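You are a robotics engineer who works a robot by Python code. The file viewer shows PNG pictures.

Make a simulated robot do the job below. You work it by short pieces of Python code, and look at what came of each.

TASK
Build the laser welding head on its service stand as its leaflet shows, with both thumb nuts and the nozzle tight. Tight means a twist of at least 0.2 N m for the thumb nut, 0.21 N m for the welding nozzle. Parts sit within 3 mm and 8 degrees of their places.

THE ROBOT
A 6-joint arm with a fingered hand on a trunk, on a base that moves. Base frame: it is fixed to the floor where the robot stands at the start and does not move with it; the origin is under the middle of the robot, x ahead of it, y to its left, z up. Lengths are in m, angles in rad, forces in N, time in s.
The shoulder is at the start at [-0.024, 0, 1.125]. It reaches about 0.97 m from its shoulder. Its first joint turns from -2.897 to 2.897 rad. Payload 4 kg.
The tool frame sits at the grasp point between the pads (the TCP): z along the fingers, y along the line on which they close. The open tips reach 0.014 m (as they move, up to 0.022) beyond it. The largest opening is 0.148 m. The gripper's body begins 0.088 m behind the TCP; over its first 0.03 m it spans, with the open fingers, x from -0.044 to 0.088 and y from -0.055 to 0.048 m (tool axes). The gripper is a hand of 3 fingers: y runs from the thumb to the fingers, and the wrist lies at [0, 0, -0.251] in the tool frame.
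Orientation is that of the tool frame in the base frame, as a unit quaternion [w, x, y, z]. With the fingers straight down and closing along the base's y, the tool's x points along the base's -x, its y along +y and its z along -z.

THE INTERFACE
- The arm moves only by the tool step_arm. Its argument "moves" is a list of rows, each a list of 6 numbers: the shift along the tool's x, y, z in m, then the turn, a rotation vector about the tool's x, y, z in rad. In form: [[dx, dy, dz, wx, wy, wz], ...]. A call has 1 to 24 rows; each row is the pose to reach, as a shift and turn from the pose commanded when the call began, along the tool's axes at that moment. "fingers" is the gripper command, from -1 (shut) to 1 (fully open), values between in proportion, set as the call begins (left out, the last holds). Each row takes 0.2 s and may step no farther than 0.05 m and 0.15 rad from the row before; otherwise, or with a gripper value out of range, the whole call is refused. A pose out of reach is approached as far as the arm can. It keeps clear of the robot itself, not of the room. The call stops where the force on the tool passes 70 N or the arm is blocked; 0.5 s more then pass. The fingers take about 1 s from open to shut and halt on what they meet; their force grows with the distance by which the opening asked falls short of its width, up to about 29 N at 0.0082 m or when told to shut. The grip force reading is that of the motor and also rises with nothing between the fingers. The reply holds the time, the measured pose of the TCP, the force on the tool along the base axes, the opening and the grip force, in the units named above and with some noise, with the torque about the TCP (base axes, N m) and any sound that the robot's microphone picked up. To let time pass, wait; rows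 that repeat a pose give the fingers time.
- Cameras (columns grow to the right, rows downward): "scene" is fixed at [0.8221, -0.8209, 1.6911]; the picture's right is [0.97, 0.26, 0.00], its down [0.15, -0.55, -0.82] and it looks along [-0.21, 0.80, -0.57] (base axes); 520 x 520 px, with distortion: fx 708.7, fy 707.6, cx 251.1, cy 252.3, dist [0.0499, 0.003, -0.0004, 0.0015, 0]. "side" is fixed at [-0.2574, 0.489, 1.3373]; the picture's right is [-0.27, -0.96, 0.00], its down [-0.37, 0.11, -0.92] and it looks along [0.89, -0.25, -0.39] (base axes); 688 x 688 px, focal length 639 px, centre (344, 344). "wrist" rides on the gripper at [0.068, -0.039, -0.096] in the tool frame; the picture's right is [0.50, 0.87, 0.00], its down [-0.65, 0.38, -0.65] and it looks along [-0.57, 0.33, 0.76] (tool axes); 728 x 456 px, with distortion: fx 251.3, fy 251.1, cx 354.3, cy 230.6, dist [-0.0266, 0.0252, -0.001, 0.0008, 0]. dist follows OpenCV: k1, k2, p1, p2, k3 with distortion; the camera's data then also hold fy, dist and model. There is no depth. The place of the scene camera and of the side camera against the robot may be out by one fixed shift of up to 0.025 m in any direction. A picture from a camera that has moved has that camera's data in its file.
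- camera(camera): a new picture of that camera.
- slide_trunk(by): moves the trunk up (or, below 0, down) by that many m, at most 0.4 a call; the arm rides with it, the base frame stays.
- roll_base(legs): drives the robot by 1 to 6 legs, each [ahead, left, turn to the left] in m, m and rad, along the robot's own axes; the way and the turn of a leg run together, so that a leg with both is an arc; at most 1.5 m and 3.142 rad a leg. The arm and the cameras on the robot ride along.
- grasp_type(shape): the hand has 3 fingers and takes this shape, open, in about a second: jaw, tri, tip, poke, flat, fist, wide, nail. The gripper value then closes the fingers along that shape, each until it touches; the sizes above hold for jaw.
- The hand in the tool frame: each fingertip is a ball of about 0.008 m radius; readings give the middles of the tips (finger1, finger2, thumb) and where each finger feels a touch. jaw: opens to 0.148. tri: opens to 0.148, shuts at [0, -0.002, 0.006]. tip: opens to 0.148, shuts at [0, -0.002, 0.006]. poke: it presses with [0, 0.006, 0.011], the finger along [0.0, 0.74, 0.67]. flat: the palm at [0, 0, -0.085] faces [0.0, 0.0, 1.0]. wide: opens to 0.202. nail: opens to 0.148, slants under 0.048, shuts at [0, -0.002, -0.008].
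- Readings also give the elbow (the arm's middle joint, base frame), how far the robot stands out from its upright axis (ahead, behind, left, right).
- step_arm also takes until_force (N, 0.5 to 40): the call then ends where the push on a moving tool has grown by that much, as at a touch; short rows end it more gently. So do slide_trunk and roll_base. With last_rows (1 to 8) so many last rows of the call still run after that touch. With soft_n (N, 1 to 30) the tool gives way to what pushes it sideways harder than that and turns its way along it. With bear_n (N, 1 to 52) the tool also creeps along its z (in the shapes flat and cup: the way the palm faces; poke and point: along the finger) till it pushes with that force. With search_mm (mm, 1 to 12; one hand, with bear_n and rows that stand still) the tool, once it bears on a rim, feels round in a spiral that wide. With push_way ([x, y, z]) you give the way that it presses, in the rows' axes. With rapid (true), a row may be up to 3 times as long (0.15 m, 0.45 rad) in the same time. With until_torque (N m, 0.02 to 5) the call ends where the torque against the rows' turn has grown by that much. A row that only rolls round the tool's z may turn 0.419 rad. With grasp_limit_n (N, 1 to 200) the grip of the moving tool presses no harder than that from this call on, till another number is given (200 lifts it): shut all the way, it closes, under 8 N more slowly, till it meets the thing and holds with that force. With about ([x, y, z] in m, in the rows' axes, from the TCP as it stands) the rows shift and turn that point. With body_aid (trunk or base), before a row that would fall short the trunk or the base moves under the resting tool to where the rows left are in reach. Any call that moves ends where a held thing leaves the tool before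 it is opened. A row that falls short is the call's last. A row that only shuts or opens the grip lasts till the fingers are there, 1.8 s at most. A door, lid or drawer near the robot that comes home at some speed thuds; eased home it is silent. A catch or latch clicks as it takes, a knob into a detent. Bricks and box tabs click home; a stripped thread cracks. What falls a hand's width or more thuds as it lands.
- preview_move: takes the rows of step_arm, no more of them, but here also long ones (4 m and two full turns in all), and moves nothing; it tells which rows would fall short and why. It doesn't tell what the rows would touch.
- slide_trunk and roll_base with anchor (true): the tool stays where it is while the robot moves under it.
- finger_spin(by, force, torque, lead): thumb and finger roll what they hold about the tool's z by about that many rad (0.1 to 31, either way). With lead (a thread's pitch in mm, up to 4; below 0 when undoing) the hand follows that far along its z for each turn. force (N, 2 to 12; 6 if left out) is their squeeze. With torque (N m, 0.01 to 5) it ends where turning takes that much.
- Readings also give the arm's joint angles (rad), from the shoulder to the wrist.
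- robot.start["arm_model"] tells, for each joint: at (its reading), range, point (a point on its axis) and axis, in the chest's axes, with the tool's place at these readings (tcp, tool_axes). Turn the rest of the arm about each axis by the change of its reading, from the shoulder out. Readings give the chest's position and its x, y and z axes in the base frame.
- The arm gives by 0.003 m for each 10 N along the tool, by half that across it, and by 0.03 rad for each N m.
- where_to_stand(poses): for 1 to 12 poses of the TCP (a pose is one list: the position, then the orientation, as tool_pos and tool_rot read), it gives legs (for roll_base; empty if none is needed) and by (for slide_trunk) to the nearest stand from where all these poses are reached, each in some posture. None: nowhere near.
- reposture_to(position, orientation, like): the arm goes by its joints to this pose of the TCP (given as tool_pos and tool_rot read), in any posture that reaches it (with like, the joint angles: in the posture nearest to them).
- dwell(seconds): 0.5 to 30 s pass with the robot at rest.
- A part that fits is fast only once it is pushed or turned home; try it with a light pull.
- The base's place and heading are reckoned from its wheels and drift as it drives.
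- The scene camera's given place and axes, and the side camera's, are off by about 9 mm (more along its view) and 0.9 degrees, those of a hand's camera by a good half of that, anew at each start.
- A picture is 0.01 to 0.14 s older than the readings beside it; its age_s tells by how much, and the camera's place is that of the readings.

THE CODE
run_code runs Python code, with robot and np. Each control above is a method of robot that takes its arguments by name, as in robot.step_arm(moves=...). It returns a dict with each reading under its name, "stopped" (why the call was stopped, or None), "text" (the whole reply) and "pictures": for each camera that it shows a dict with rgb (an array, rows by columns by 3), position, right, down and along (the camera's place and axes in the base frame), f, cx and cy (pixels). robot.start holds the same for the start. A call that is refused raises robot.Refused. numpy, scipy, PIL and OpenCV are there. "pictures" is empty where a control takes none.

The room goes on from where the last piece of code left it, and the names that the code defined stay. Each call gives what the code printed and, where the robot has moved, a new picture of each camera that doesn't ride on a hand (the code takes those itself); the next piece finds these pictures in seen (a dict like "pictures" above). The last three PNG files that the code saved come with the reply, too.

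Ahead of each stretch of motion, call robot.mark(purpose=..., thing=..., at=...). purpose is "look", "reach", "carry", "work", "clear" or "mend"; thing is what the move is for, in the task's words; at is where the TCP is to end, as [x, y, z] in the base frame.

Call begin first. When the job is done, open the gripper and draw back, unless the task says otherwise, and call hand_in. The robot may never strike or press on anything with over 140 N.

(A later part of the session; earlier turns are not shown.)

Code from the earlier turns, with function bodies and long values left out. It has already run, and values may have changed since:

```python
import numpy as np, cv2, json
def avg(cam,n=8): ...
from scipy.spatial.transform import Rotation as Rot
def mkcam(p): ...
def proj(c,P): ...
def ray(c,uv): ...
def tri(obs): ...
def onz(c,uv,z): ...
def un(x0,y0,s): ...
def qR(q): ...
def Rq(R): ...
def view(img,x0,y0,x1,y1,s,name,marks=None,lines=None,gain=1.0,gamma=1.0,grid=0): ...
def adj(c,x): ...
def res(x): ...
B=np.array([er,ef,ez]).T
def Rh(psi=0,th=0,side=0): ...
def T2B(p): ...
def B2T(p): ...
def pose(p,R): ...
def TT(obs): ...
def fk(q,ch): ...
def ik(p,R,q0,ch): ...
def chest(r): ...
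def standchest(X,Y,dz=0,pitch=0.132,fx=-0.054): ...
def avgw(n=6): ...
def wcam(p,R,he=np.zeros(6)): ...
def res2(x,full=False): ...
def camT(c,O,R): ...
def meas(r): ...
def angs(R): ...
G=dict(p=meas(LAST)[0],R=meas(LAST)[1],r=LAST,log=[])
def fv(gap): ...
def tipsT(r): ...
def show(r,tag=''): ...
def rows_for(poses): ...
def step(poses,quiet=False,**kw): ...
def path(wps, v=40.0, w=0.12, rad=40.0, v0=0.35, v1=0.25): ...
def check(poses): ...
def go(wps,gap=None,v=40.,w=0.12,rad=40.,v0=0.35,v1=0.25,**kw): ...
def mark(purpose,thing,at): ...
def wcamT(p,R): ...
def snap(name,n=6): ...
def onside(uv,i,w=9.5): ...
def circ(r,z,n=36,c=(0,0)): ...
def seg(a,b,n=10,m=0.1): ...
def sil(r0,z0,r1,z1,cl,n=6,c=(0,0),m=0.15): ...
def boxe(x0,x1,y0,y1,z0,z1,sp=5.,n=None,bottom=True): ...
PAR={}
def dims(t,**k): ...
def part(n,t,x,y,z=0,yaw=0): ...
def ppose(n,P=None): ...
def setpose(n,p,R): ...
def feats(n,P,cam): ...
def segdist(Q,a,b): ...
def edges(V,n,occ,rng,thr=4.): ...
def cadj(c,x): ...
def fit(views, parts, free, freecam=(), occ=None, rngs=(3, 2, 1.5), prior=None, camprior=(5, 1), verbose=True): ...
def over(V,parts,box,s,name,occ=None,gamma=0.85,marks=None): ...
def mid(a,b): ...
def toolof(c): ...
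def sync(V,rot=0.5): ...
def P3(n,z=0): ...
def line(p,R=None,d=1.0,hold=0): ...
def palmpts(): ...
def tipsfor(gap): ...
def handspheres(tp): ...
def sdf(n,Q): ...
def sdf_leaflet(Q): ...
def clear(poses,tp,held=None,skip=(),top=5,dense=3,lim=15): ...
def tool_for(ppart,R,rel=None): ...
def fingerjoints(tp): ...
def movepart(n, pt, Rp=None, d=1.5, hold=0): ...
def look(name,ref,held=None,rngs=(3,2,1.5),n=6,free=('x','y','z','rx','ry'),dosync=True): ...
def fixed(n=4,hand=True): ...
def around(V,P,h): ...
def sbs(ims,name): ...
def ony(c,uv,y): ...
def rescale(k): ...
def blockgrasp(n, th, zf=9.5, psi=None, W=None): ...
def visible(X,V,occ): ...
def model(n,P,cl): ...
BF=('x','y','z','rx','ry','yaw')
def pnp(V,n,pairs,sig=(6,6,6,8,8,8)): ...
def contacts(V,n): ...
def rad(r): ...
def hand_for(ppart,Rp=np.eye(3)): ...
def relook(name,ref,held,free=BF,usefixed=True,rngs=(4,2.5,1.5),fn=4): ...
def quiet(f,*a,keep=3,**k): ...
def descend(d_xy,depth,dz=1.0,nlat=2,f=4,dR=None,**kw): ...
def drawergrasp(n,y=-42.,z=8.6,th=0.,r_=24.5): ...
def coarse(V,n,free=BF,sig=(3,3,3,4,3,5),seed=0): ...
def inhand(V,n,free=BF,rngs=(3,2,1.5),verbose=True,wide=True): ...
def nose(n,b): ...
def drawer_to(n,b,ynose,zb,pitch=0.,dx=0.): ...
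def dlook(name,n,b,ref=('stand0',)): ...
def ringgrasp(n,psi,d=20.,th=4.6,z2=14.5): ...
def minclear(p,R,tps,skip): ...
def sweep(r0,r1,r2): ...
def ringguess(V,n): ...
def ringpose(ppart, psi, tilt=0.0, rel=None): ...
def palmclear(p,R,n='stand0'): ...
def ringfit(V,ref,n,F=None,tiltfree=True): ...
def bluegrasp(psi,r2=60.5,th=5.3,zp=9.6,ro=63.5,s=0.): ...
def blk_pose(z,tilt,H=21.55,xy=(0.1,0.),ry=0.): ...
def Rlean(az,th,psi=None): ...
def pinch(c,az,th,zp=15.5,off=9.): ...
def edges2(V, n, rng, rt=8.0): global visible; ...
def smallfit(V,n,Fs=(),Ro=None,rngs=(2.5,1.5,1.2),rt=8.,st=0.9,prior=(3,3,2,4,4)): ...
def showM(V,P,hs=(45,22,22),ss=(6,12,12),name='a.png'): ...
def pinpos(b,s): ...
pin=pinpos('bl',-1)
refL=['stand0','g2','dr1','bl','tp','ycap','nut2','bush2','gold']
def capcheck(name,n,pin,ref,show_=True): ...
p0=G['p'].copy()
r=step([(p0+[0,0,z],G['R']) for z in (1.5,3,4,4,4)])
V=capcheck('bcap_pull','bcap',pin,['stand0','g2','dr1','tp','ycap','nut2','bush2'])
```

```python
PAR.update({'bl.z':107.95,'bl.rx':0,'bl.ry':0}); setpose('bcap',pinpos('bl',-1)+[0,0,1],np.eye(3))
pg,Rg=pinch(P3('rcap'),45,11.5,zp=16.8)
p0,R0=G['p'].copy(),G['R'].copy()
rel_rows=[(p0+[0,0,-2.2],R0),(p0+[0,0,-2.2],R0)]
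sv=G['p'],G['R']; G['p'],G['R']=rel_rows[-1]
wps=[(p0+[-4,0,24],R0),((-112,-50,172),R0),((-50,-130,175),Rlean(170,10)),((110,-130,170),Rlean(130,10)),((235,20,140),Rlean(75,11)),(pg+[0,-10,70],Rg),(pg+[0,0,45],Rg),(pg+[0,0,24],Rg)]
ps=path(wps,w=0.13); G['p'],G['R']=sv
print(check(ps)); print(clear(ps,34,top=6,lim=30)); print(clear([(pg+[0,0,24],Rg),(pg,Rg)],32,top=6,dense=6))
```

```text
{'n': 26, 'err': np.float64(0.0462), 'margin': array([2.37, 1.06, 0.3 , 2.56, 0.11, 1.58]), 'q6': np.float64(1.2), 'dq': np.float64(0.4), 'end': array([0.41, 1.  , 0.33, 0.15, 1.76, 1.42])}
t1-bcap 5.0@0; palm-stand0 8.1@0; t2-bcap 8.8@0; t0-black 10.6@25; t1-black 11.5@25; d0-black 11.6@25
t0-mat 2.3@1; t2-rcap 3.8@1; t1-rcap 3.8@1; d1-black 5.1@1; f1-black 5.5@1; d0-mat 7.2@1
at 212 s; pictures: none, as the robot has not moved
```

```python
for az in (190,195,200,205,210,215):
    pg,Rg=pinch(P3('rcap'),az,11.5,zp=16.8)
    print(az,clear([(pg,Rg)]*2,31,top=4,skip=('rcap',)),'|',clear([(pg,Rg)]*2,14,top=3,skip=('rcap',)))
for az in (0,10,15):
    pS,RS=pinch((71.8,1.4,116.3),az,11.5)
    sv=G['p'],G['R']
    ps=path([((-50,-130,175),Rlean(170,10)),((110,-130,170),Rlean(130,10)),((200,-30,170),Rlean(60,10)),(pS,RS)],w=0.13)
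    print(az,check(ps))
```

```text
190 d0-green 0.7@0; f0-green 2.3@0; t0-mat 2.4@0; d0-mat 7.3@0 | t0-mat 4.1@0; f0-green 4.6@0; d0-green 4.6@0
195 t0-mat 2.4@0; d0-green 3.8@0; f0-green 4.9@0; d0-mat 7.3@0 | t0-mat 4.1@0; f0-green 6.9@0; d0-green 7.1@0
200 t0-mat 2.4@0; d0-green 7.3@0; d0-mat 7.3@0; f0-green 8.2@0 | t0-mat 4.1@0; t1-mat 8.5@0; t2-mat 8.5@0
205 t0-mat 2.4@0; f2-black 5.6@0; d2-black 5.7@0; d0-mat 7.3@0 | t0-mat 4.1@0; t1-mat 8.5@0; t2-mat 8.5@0
210 t0-mat 2.4@0; f2-black 3.1@0; d2-black 3.2@0; d0-mat 7.3@0 | t0-mat 4.1@0; f2-black 6.5@0; d2-black 7.5@0
215 d2-black 0.8@0; f2-black 0.9@0; t0-mat 2.4@0; d0-mat 7.3@0 | t0-mat 4.1@0; f2-black 4.5@0; d2-black 5.5@0
0 {'n': 29, 'err': np.float64(0.0), 'margin': array([2.42, 1.2 , 0.57, 2.57, 0.52, 0.76]), 'q6': np.float64(1.2), 'dq': np.float64(0.14), 'end': array([0.26, 0.08, 1.67, 0.26, 1.25, 2.24])}
10 {'n': 28, 'err': np.float64(0.0), 'margin': array([2.43, 1.2 , 0.57, 2.57, 0.52, 0.91]), 'q6': np.float64(1.2), 'dq': np.float64(0.15), 'end': array([0.25, 0.11, 1.63, 0.24, 1.29, 2.09])}
15 {'n': 27, 'err': np.float64(0.0), 'margin': array([2.43, 1.2 , 0.57, 2.57, 0.52, 0.99]), 'q6': np.float64(1.2), 'dq': np.float64(0.15), 'end': array([0.24, 0.12, 1.62, 0.23, 1.31, 2.01])}
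at 212 s; pictures: none, as the robot has not moved
```

```python
pg,Rg=pinch(P3('rcap'),203,11.5,zp=16.8)
mark('clear','blue cap',p0+[-4,0,24])
r=step([(p0+[0,0,-2.2],R0)],quiet=True)
r=step([(p0+[0,0,-2.0],R0),(p0+[-0.5,0,3],R0)],fingers=fv(32),grasp_limit_n=200); G.pop('rel',None)
wps=[(p0+[-4,0,26],R0),((-112,-50,172),R0),((-50,-130,175),Rlean(185,10)),((110,-125,170),Rlean(195,10)),((240,60,130),Rg),(pg+[0,-12,70],Rg),(pg+[0,0,45],Rg),(pg+[0,0,24],Rg)]
ps=path(wps); print(check(ps)); print(clear(ps,32,top=6,lim=30))
mark('reach','red cap',pg)
r=go(wps)
refR=['green','noz','rcap','black','dr2','g1','wcap']
V=look('rcap_h',refR)
fit([(V,['rcap'])],None,['rcap.x','rcap.y'],rngs=(2,1.5,1.2))
G['F']=fixed(6)
fit([(F,['bl','bcap']) for F in G['F']],None,['bl.'+a for a in BF]+['bcap.x','bcap.y','bcap.z'],rngs=(2,1.5,1.2)); print(P3('bcap')-pinpos('bl',-1))
over(V,refR,(0,0,728,456),1.6,'a.png')
sbs([over(F,['bl','bcap'],around(F,(0,0,110),60),5,None) for F in G['F']],'b.png')
```

```text
t 213.6 p [-82.3  -2.8 139.8] ang [-30.01   8.21   7.71] cmd [-83.1  -4.6 141.3] F [ 0.1 -0.1 -0.9] M [-0.01  0.01  0.01] gap 32.9 ff 0.0 stop None {"joints allow a turn about the tool's z of": [2.967, -2.793]}
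{'n': 21, 'err': np.float64(0.0), 'margin': array([2.36, 1.12, 0.5 , 2.56, 0.72, 1.74]), 'q6': np.float64(1.06), 'dq': np.float64(0.2), 'end': array([ 0.3 ,  0.69,  0.92, -0.09,  1.2 , -1.22])}
t1-bcap 8.6@0; palm-stand0 8.6@0; t2-bcap 10.9@0; t2-black 13.4@20; t1-rcap 14.8@20; t2-rcap 14.8@20
 t 218.2 p [262.  184.6  42.4] ang [-7.16  5.52  9.86] cmd [261.2 186.3  44.9] F [-0.9  0.8 -0.6] M [0.03 0.   0.01] gap 32.7 ff 0.1 stop None {"joints allow a turn about the tool's z of": [4.189, -1.745]}
rcap_h meas [262.  184.6  42.4] [-7.16  5.52  9.86] from cam [261.3 185.9  42. ] [-7.07  5.62  9.66] cmd [261.2 186.3  44.9] [-7.    5.81  9.99]
n 143 med 0.22 
  cam 0 [-0.1  -0.17  0.3  -0.5   0.09  0.12] [0.33 0.25 0.2  0.13 0.1  0.05]
vision [261.02 185.03  43.41] [-6.91  5.13  9.8 ] minus meas [-0.95  0.46  0.99] minus cmd [-0.23 -1.28 -1.47]
n 48 med 0.14 rcap.x=270.41(0.09) rcap.y=190.21(0.10)
n 474 med 0.15 bl.x=0.33(0.22) bl.y=0.24(0.18) bl.z=107.98(0.12) bl.rx=0.03(0.34) bl.ry=-0.07(0.14) bl.yaw=0.86(0.18) bcap.x=-71.47(0.33) bcap.y=-0.63(0.24) bcap.z=116.42(0.23)
[0.1625 0.2197 1.2366]
at 218 s; pictures: scene, side, a.png, b.png
```

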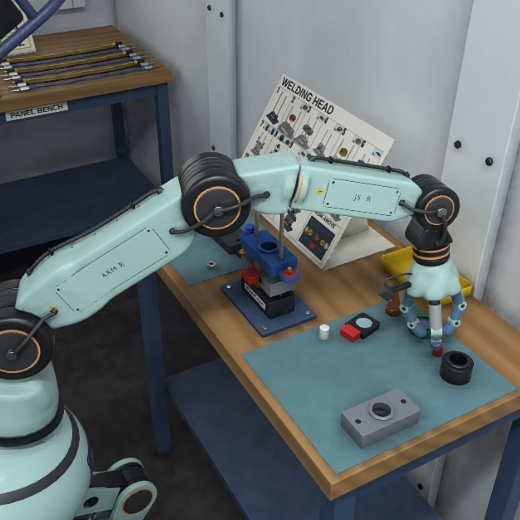

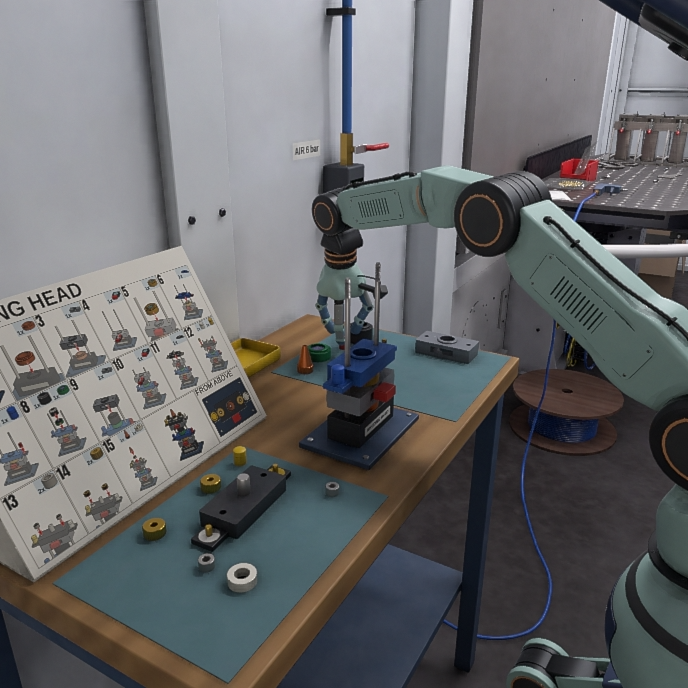

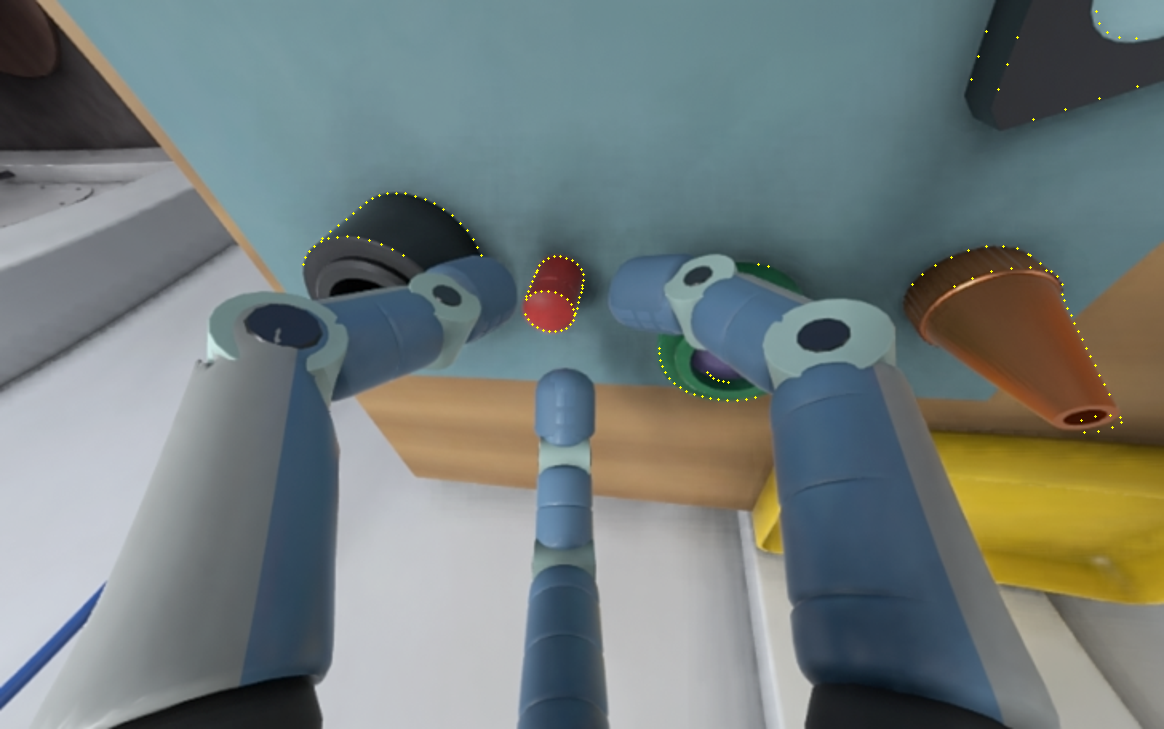

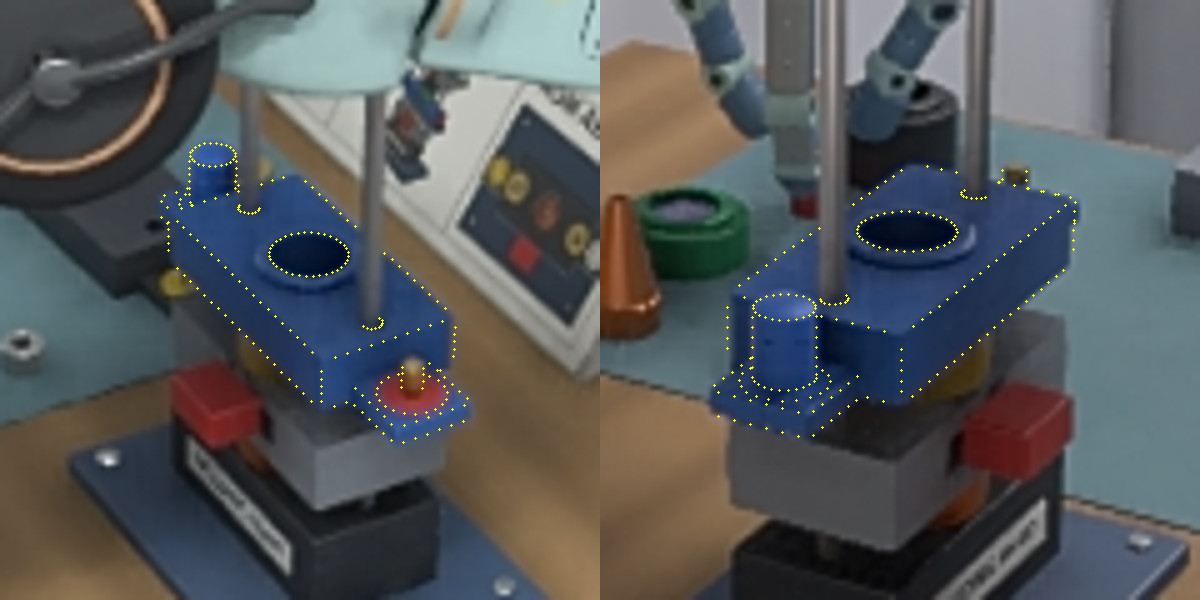

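```python
pg,Rg=pinch(P3('rcap'),203,11.5,zp=16.8)
d=pg-G['p']; print(d); d[1]-=1.3
p0=G['p'].copy()
ps=[(p0+[d[0]*a,d[1]*a,d[2]*b],G['R']) for a,b in ((0.5,0.15),(1,0.4),(1,0.65),(1,0.85),(1,0.95),(1,1))]
r=step(ps,until_force=3)
V=look('rcap_g',refR)
fit([(V,['rcap'])],None,['rcap.x','rcap.y'],rngs=(2,1.5,1.2))
contacts(V,'rcap'); print(pinch(P3('rcap'),203,11.5,zp=16.8)[0]-G['p'])
```

```text
[  0.1708   1.2641 -22.5278]
 t 219.6 p [262.4 186.8  19.6] ang [-7.16  5.52  9.86] cmd [261.2 185.   20.9] F [ 1.   0.9 -0.2] M [-0.01  0.02  0.01] gap 32.7 ff 0.0 stop None {"joints allow a turn about the tool's z of": [4.189, -1.745]}
rcap_g meas [262.4 186.8  19.6] [-7.16  5.52  9.86] from cam [262.6 186.9  19.4] [-7.11  5.65  9.7 ] cmd [261.2 185.   20.9] [-6.99  5.39  9.82]
n 143 med 0.26 
  cam 0 [-0.7   0.37  0.67 -0.12 -0.45  0.11] [0.26 0.25 0.23 0.15 0.09 0.05]
vision [261.53 185.98  21.03] [-6.95  5.46 10.26] minus meas [-0.84 -0.86  1.41] minus cmd [0.34 0.98 0.15]
n 43 med 0.3 rcap.x=270.23(0.11) rcap.y=190.05(0.12)
tips in part [[-27.7, -13.8, 10.1], [-5.6, 19.4, 16.9], [11.4, -18.0, 18.3]] touch []
[-0.5178  0.1555 -0.1483]
at 220 s; pictures: scene, side
```

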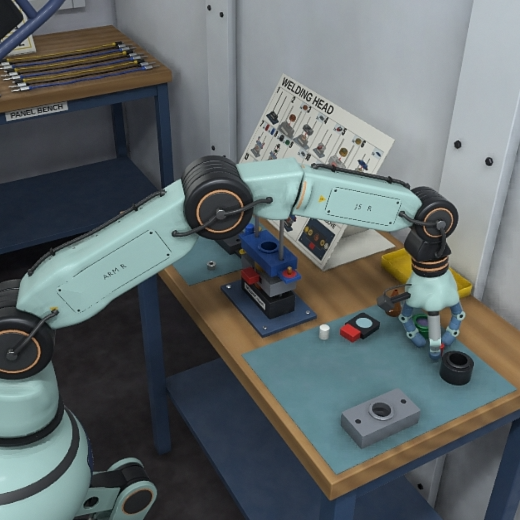

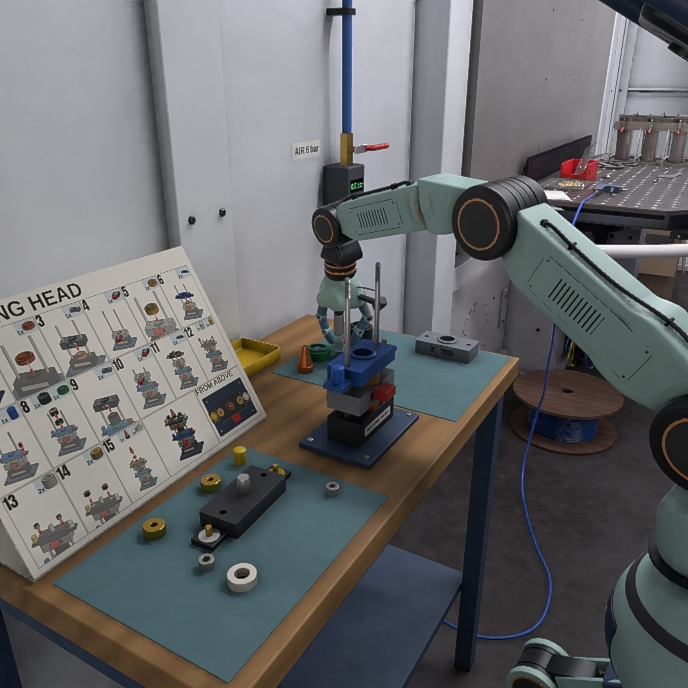

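```python
relb=(B@np.array([4.3,5.2,22.1]),None)
r=step([(G['p'],G['R'])]*3,fingers=fv(12),grasp_limit_n=7); print(rad(r))
assert r['touch'][1] is not None and r['touch'][2] is not None
pin=pinpos('bl',1); pS,RS=pinch(pin+[0,0,1],5,11.5)
mark('carry','red cap',pS)
p0=G['p'].copy()
r=step([(p0,G['R'])]*2+[(p0+[0,0,z],G['R']) for z in (4,12,24,36,44)],fingers=fv(8),grasp_limit_n=9); print(rad(r))
G['rel']=(relb[0],G['R'].T)
V=look('rcap_l',['green','noz','black','dr2','g1','wcap'])
p,R=toolof(V['cam']); setpose('rcap',p+R@G['rel'][0],R@G['rel'][1]); G['F']=fixed(6)
smallfit(V,'rcap',G['F'],rngs=(4,2.5,1.5,1.2)); contacts(V,'rcap'); showM(V,P3('rcap')+[0,0,10])
```

```text
t 221.0 p [263.2 186.   19.7] ang [-7.16  5.58  9.76] cmd [261.5 186.   21. ] F [-0.3 -1.1 -0.1] M [-0.01 -0.01  0.  ] gap 19.4 ff 6.9 stop None {'mean force': [-0.09, 0.14, 0.09], 'touch': [[0.0026, 0.0013, 0.0037], [-0.0108, 0.0058, 0.0043], [-0.0016, -0.0102, 0.0051]], "joints allow a turn about the tool's z of": [4.189, -1.745]}
[[9.6, 0.4, 1.6], [17.4, -0.9, 5.0], [14.9, 0.2, 5.1]]
 t 222.9 p [263.2 184.7  64. ] ang [-7.16  5.58  9.76] cmd [261.5 186.   65. ] F [-0.   0.1 -0.2] M [ 0.03 -0.01 -0.02] gap 17.4 ff 7.0 stop None {'touch': [None, [-0.0142, 0.004, 0.0063], [-0.0025, -0.0104, 0.0062]], "joints allow a turn about the tool's z of": [4.189, -1.745]}
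[[8.7, -0.1, 2.5], [19.7, 1.7, 6.3], [14.9, 0.2, 5.1]]
rcap_l meas [263.2 184.7  64. ] [-7.16  5.58  9.76] from cam [264.2 185.5  63.9] [-7.11  5.66  9.71] cmd [261.5 186.   65. ] [-7.02  5.49 10.02]
n 177 med 0.21 
  cam 0 [-0.9   0.3   1.55 -0.26 -0.27  0.07] [0.42 0.32 0.19 0.14 0.12 0.05]
vision [261.8  185.57  65.93] [-6.99  5.35 10.14] minus meas [-1.37  0.91  1.9 ] minus cmd [ 0.27 -0.41  0.89]
rcap pts [27, 19, 20] [269.3  190.85  45.3   -2.26  -1.89] sd [0.31 0.23 0.2  0.64 0.94] rel [ 3.03  4.18 21.98]
tips in part [[-14.3, -9.2, 16.6], [-1.9, 13.8, 17.2], [5.6, -14.8, 16.4]] touch [None, [-0.6, 8.2, 16.8], [3.8, -9.8, 15.6]]
at 223 s; pictures: scene, side, a.png
```

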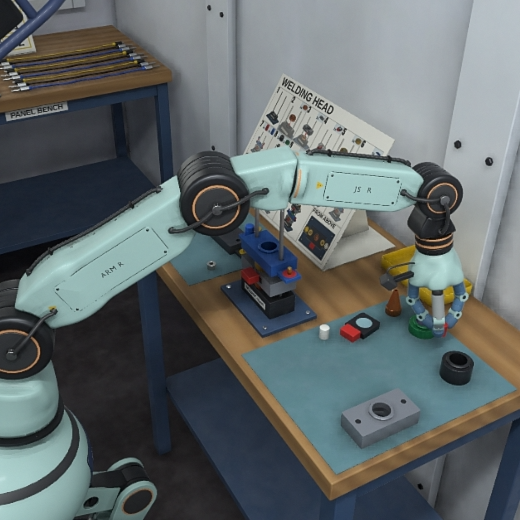

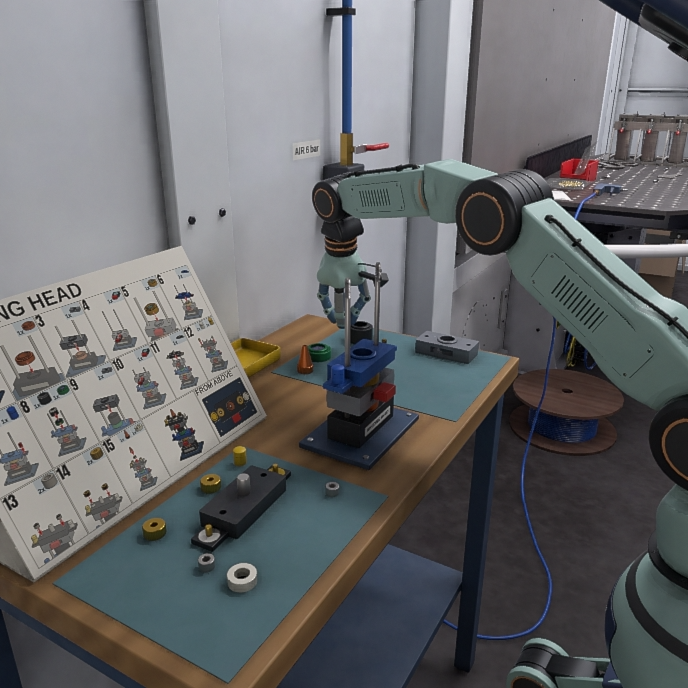

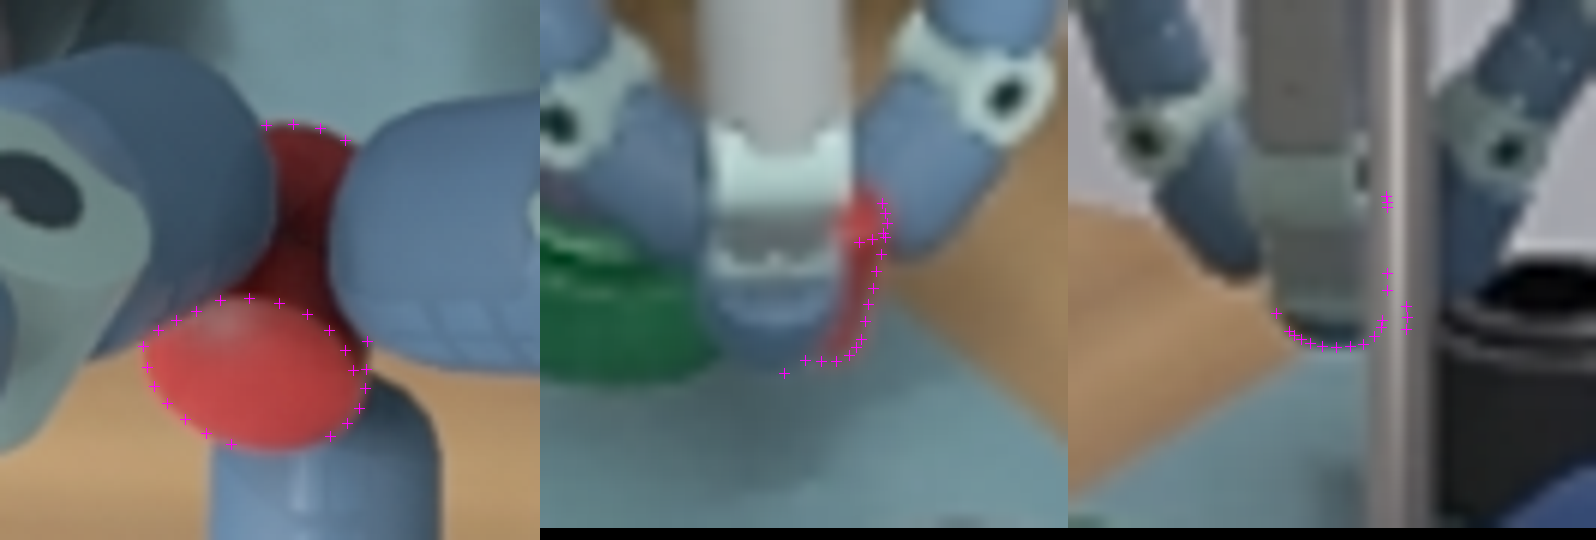

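```python
pS,RS=ringpose(pin+[0,0,1],-205); print(pS.round(1),angs(RS),palmclear(pS,RS))
tp_=np.array(G['r']['fingertips'])*1000
print(clear([(pS+[0,0,20],RS),(pS,RS)],tp_,top=5,skip=('rcap',)))
pH=pS+[0,0,13.6+7]
wps=[((255,165,110),ringpose(pin,-30)[1]),((225,90,160),ringpose(pin,-100)[1]),((165,25,175),ringpose(pin,-170)[1]),(pH+[12,1,10],RS),(pH+[1,0,0],RS)]
ps=path(wps,w=0.13); print(check(ps)); c=clear(ps,tp_,held='rcap',top=5,lim=30); print(c)
assert palmclear(pS,RS)>3
r=go(wps,w=0.13)
refRt=['stand0','g2','dr1','bl','wcap','dr2','gold']
V=capcheck('rcap_hov','rcap',pin,refRt)
over(V,refRt+['rcap'],(0,0,728,456),1.6,'b.png')
```

```text
[ 80.6   5.  137. ] [155.     7.37   7.99] 2.9
t1-bl 2.6@1; palm-stand0 2.9@0; t2-bl 4.3@1; t0-bl 5.5@1; d2-bl 7.4@1
{'n': 30, 'err': np.float64(0.0), 'margin': array([2.52, 1.38, 0.83, 2.65, 0.36, 0.79]), 'q6': np.float64(1.25), 'dq': np.float64(0.14), 'end': array([0.23, 0.11, 1.56, 0.21, 1.37, 2.21])}
palm-stand0 3.9@29; HELD-bl 8.0@29; HELD-stand0 16.6@29; t1-bl 17.7@29; t1-stand0 17.8@29
Traceback (most recent call last):
  File "code126", line 7, in <module>
    assert palmclear(pS,RS)>3
           ^^^^^^^^^^^^^^^^^^
AssertionError
at 223 s; pictures: none, as the robot has not moved
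```

```python
RS=Rot.from_euler('y',1.2,degrees=True).as_matrix()@RS; pS=tool_for(pin+[0,0,1],RS); print(palmclear(pS,RS))
pH=pS+[0,0,13.6+7]
wps=[((255,165,110),ringpose(pin,-30)[1]),((225,90,160),ringpose(pin,-100)[1]),((165,25,175),ringpose(pin,-170)[1]),(pH+[12,1,10],RS),(pH+[1,0,0],RS)]
r=go(wps,w=0.13)
refRt=['stand0','g2','dr1','bl','wcap','dr2','gold']
V=capcheck('rcap_hov','rcap',pin,refRt)
over(V,refRt+['rcap'],(0,0,728,456),1.6,'b.png')
```

```text
5.3
 t 229.7 p [ 82.5   5.8 154.7] ang [154.97   7.89   9.45] cmd [ 82.1   5.  157.4] F [-1.  -0.6 -0.2] M [-0.01 -0.    0.  ] gap 18.3 ff 6.5 stop None {'touch': [None, [-0.0134, 0.0047, 0.0053], [-0.0035, -0.0095, 0.0053]], "joints allow a turn about the tool's z of": [0.698, -5.061]}
rcap_hov meas [ 82.5   5.8 154.7] [154.97   7.89   9.45] from cam [ 83.5   5.4 155.3] [154.82   7.81   9.31] cmd [ 82.1   5.  157.4] [155.03   7.89   9.09]
n 335 med 0.22 
  cam 0 [-0.42  2.16  0.38  0.06  0.09  0.33] [0.28 0.25 0.21 0.07 0.07 0.05]
vision [ 82.26   7.24 156.83] [155.27   7.85   9.39] minus meas [-0.22  1.43  2.11] minus cmd [ 0.21  2.2  -0.58]
rcap pts [25, 30, 23] [ 73.86   3.37 136.61   0.79   1.53] sd [0.33 0.31 0.12 0.88 0.87] rel [ 2.59  4.18 21.69]
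off [ 1.59  2.05 21.25] palm 7.3
at 230 s; pictures: scene, side, a.png, b.png
```

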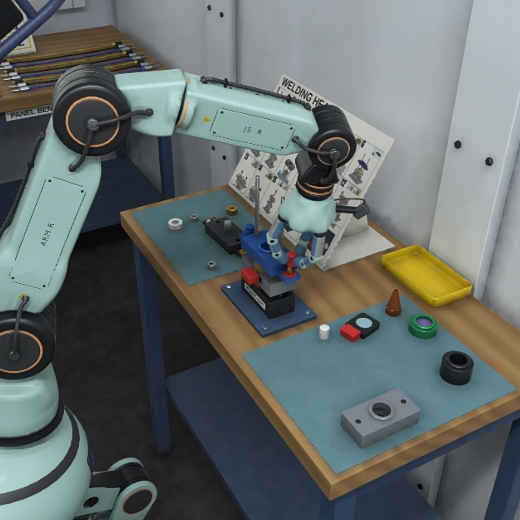

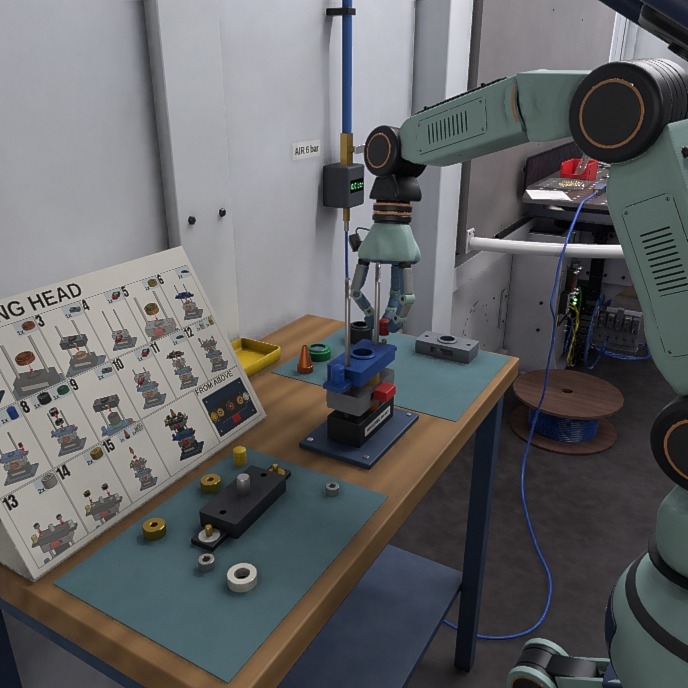

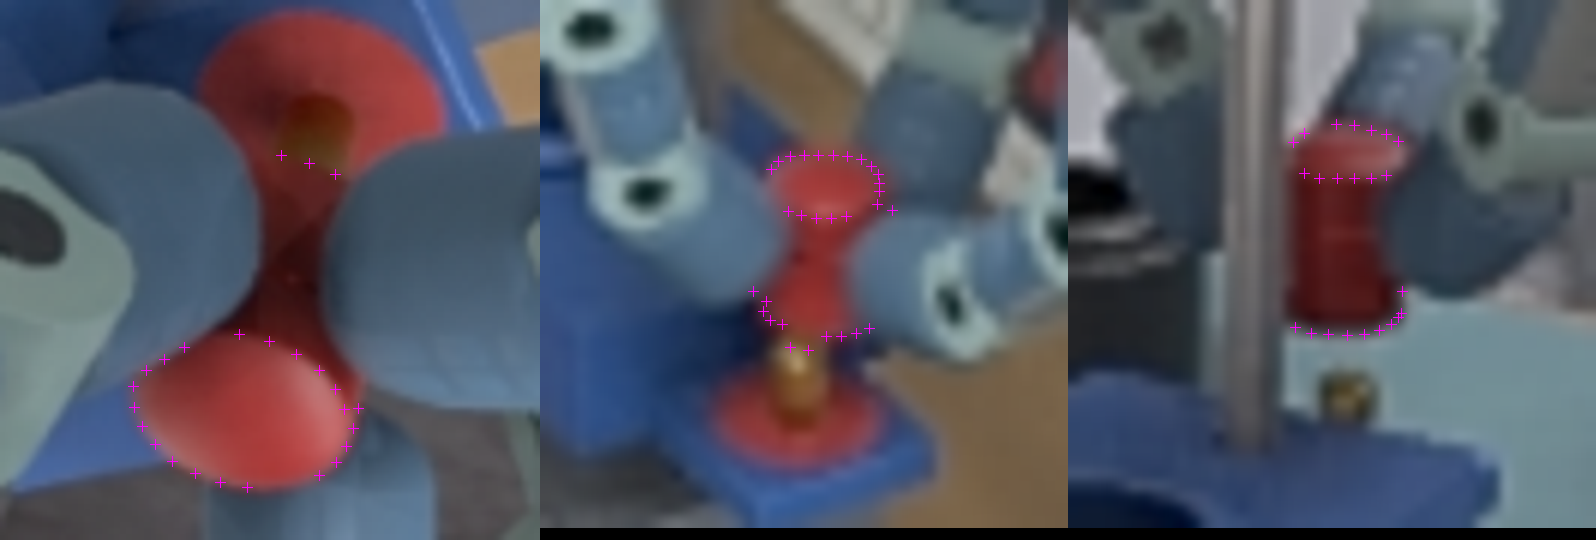

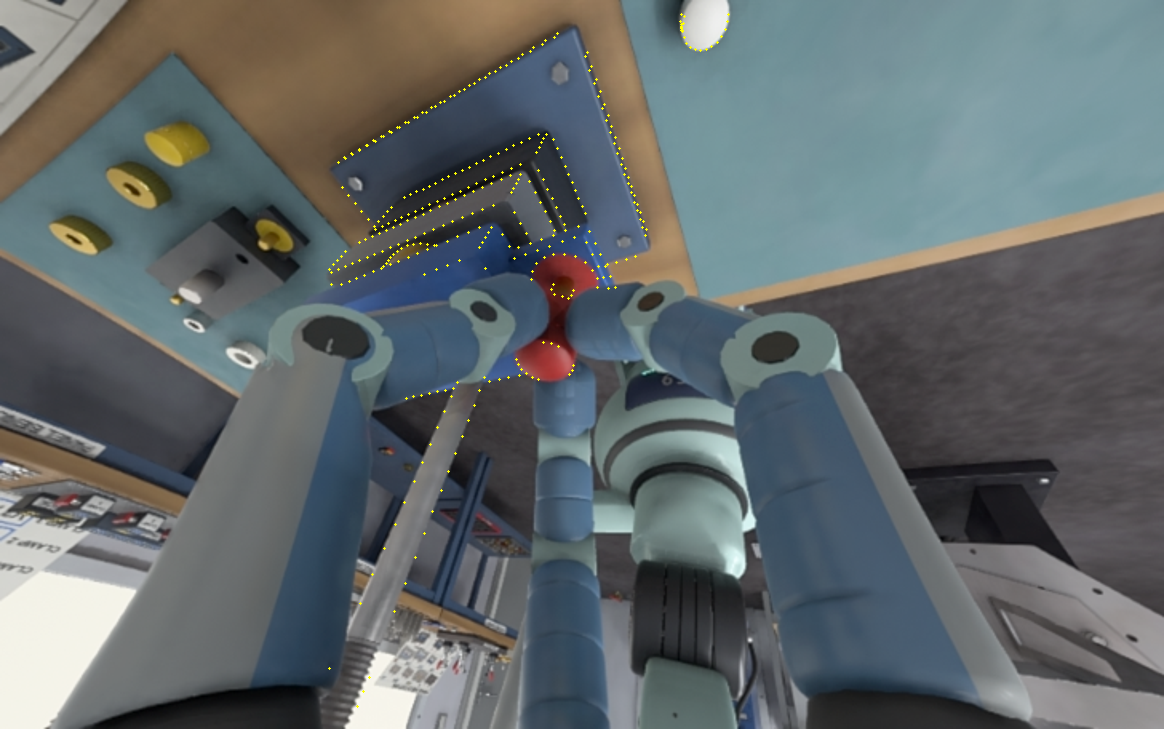

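```python
p0=G['p'].copy()
r=step([(p0+[-0.9,-1.0,-1.3],G['R']),(p0+[-1.3,-1.5,-3.0],G['R']),(p0+[-1.3,-1.5,-4.6],G['R'])],until_force=3)
V=capcheck('rcap_h2','rcap',pin,refRt)
```

```text
t 230.6 p [ 82.9   4.8 150.2] ang [154.97   7.84   9.56] cmd [ 81.    5.7 152.2] F [ 0.1  0.2 -0.2] M [ 0.   -0.03  0.  ] gap 18.3 ff 6.6 stop None {'touch': [None, [-0.0131, 0.0047, 0.007], [-0.003, -0.0101, 0.0064]], "joints allow a turn about the tool's z of": [0.698, -5.061]}
rcap_h2 meas [ 82.9   4.8 150.2] [154.97   7.84   9.56] from cam [ 83.    4.5 149.2] [155.07   7.73   9.36] cmd [ 81.    5.7 152.2] [155.11   7.86   9.34]
n 330 med 0.21 
  cam 0 [-0.98  0.18  0.87  0.01  0.03  0.22] [0.26 0.24 0.2  0.07 0.07 0.05]
vision [ 81.     5.33 152.1 ] [155.27   7.81   9.45] minus meas [-1.92  0.5   1.88] minus cmd [ 0.04 -0.41 -0.13]
rcap pts [24, 32, 26] [ 72.37   1.17 131.76   0.29   2.07] sd [0.3  0.3  0.11 0.93 0.82] rel [ 2.63  4.52 21.86]
off [ 0.11 -0.14 16.4 ] palm 5.6
at 231 s; pictures: scene, side, a.png
```

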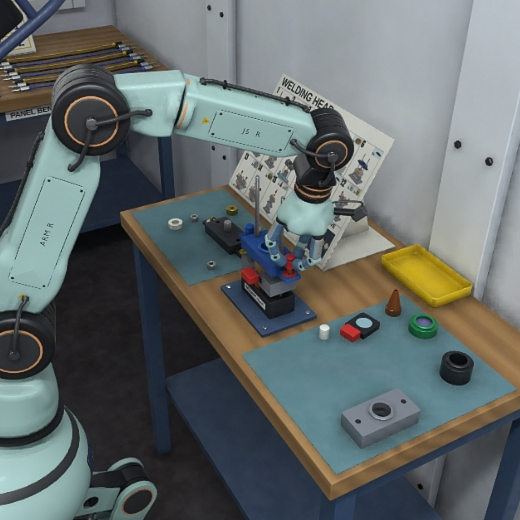

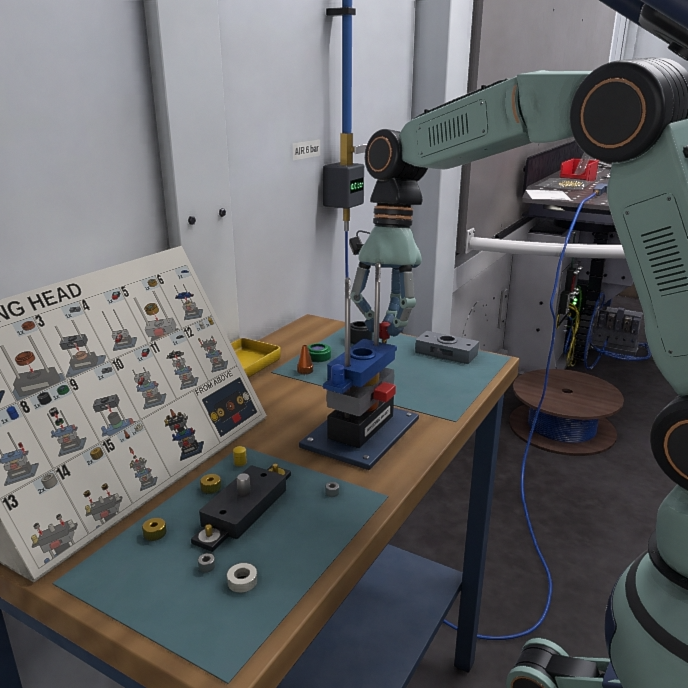

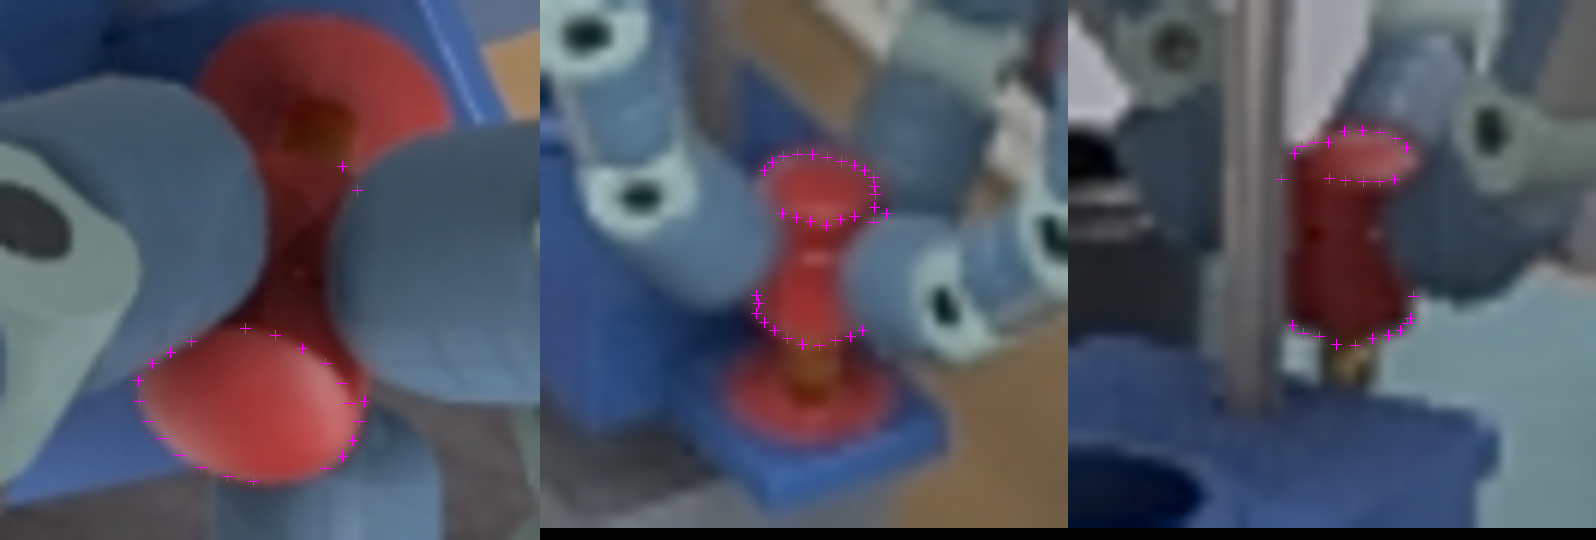

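```python
r=descend((-0.2,0.1),15.5,dz=1.5,nlat=1,f=2.5)
if not r['stopped']:
    mark('work','red cap',G['p']-[0,0,4]); p0=G['p'].copy()
    r=step([(p0-[0,0,z],G['R']) for z in (0.4,0.8,1.3)],fingers=-1,grasp_limit_n=14); print(rad(r))
    r=descend((0,0),8,dz=0.9,nlat=1,f=10); print(rad(r))
V=capcheck('rcap_p','rcap',pin,['stand0','g2','dr1','wcap']); contacts(V,'rcap')
```

```text
t 232.3 p [ 83.7   5.9 148.7] ang [154.97   7.84   9.56] cmd [ 83.7   5.9 148.7] F [ 0.7 -0.1  0.6] M [0.01 0.04 0.03] gap 17.6 ff 8.1 stop stopped in row 6: the force on the tool changed by as much as was asked; the commanded pose now lies on the row's line, as far along as the tool got {'touch': [[0.001, 0.0011, 0.0031], [-0.0125, 0.0059, 0.0061], [-0.0026, -0.0099, 0.0059]], "joints allow a turn about the tool's z of": [0.698, -5.061], 'stopped in row 6': "the force on the tool changed by as much as was asked; the commanded pose now lies on the row's line, as far along as the tool got"}
rcap_p meas [ 83.7   5.9 148.7] [154.97   7.84   9.56] from cam [ 84.    5.  148.1] [155.01   7.89   9.41] cmd [ 83.7   5.9 148.7] [154.97   7.84   9.56]
n 227 med 0.18 
  cam 0 [ 1.62  2.05  0.9  -0.25  0.39  0.24] [0.47 0.41 0.45 0.1  0.11 0.08]
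vision [ 85.12   7.21 150.12] [155.21   8.26   9.76] minus meas [1.44 1.31 1.4 ] minus cmd [1.44 1.31 1.4 ]
rcap pts [19, 29, 29] [ 73.77   2.71 128.85   1.87   5.77] sd [0.46 0.48 0.19 1.46 1.08] rel [ 4.62  5.64 23.41]
off [ 1.5   1.4  13.49] palm 10.7
tips in part [[-14.3, -10.0, 18.6], [-3.5, 11.7, 18.5], [4.7, -15.2, 17.0]] touch [[-8.4, -7.5, 18.9], [-3.8, 6.4, 18.0], [2.7, -11.0, 16.6]]
at 232 s; pictures: scene, side, a.png
```

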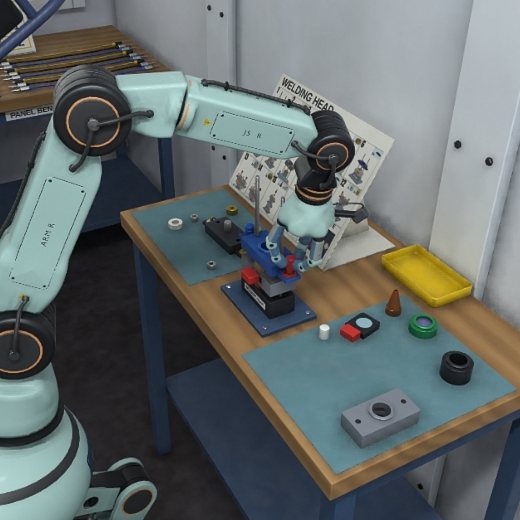

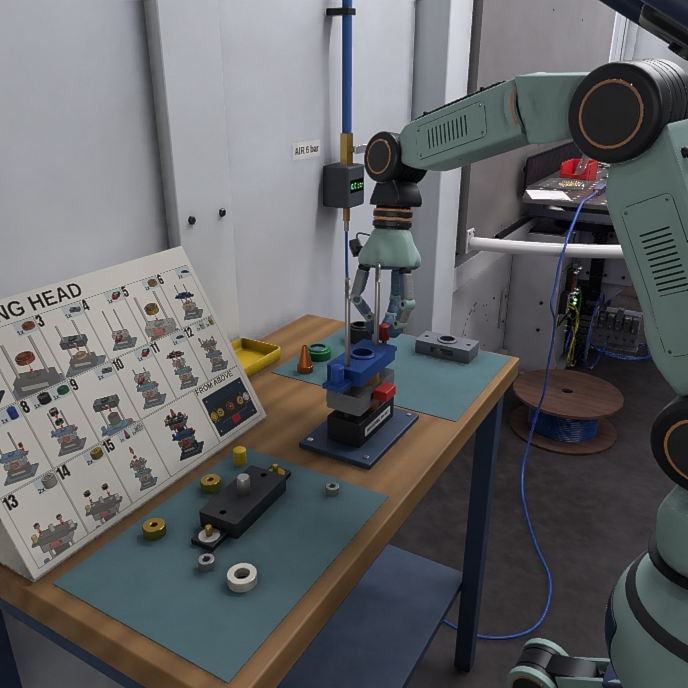

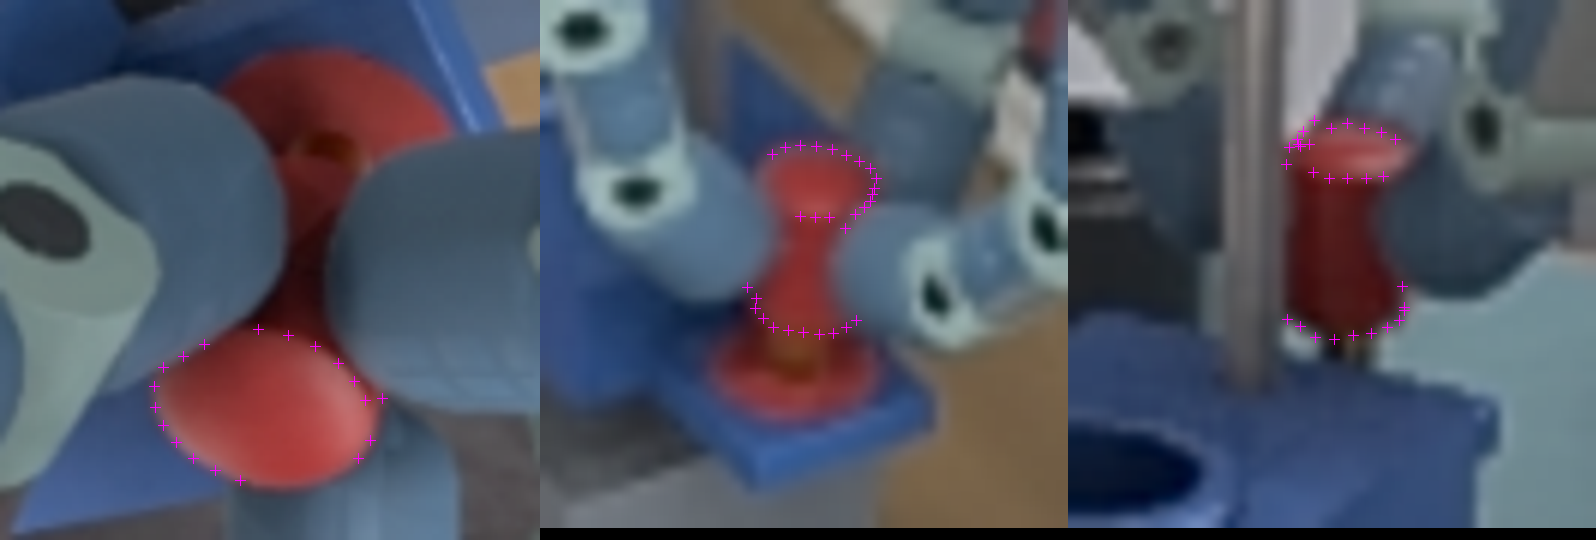

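```python
V=capcheck('rcap_p','rcap',pin,['stand0','g2','dr1','wcap','bl','tp','ycap','nut2','nut1'])
fit([(V,['bl'])]+[(F,['bl','bcap']) for F in G['F']],None,['bl.'+a for a in BF],rngs=(2.5,1.5,1.2)); print('cap over ear',(P3('rcap')-pinpos('bl',1)).round(2))
sbs([over(V,['bl','rcap'],(270,130,450,280),4,None)]+[over(F,['bl','rcap'],around(F,pin+[0,0,15],24),11,None) for F in G['F']],'b.png')
```

```text
rcap_p meas [ 83.7   5.9 148.7] [154.97   7.84   9.56] from cam [ 84.    5.  148.1] [155.01   7.89   9.41] cmd [ 85.1   7.2 150.1] [155.1    8.06   9.63]
n 610 med 0.27 
  cam 0 [-1.2   1.76  1.42 -0.32 -0.16  0.25] [0.15 0.16 0.26 0.06 0.04 0.02]
vision [ 83.94   7.6  151.11] [155.24   8.15   9.26] minus meas [0.26 1.71 2.38] minus cmd [-1.18  0.4   0.99]
rcap pts [19, 29, 23] [ 72.58   3.   128.59   2.25   4.23] sd [0.43 0.28 0.15 0.78 0.97] rel [ 4.59  5.6  24.6 ]
off [ 0.31  1.69 13.23] palm 9.3
n 444 med 0.17 bl.x=0.56(0.18) bl.y=0.46(0.13) bl.z=107.74(0.10) bl.rx=-0.08(0.32) bl.ry=-0.01(0.12) bl.yaw=0.34(0.12)
cap over ear [ 0.06  2.11 13.54]
at 232 s; pictures: a.png, b.png
```

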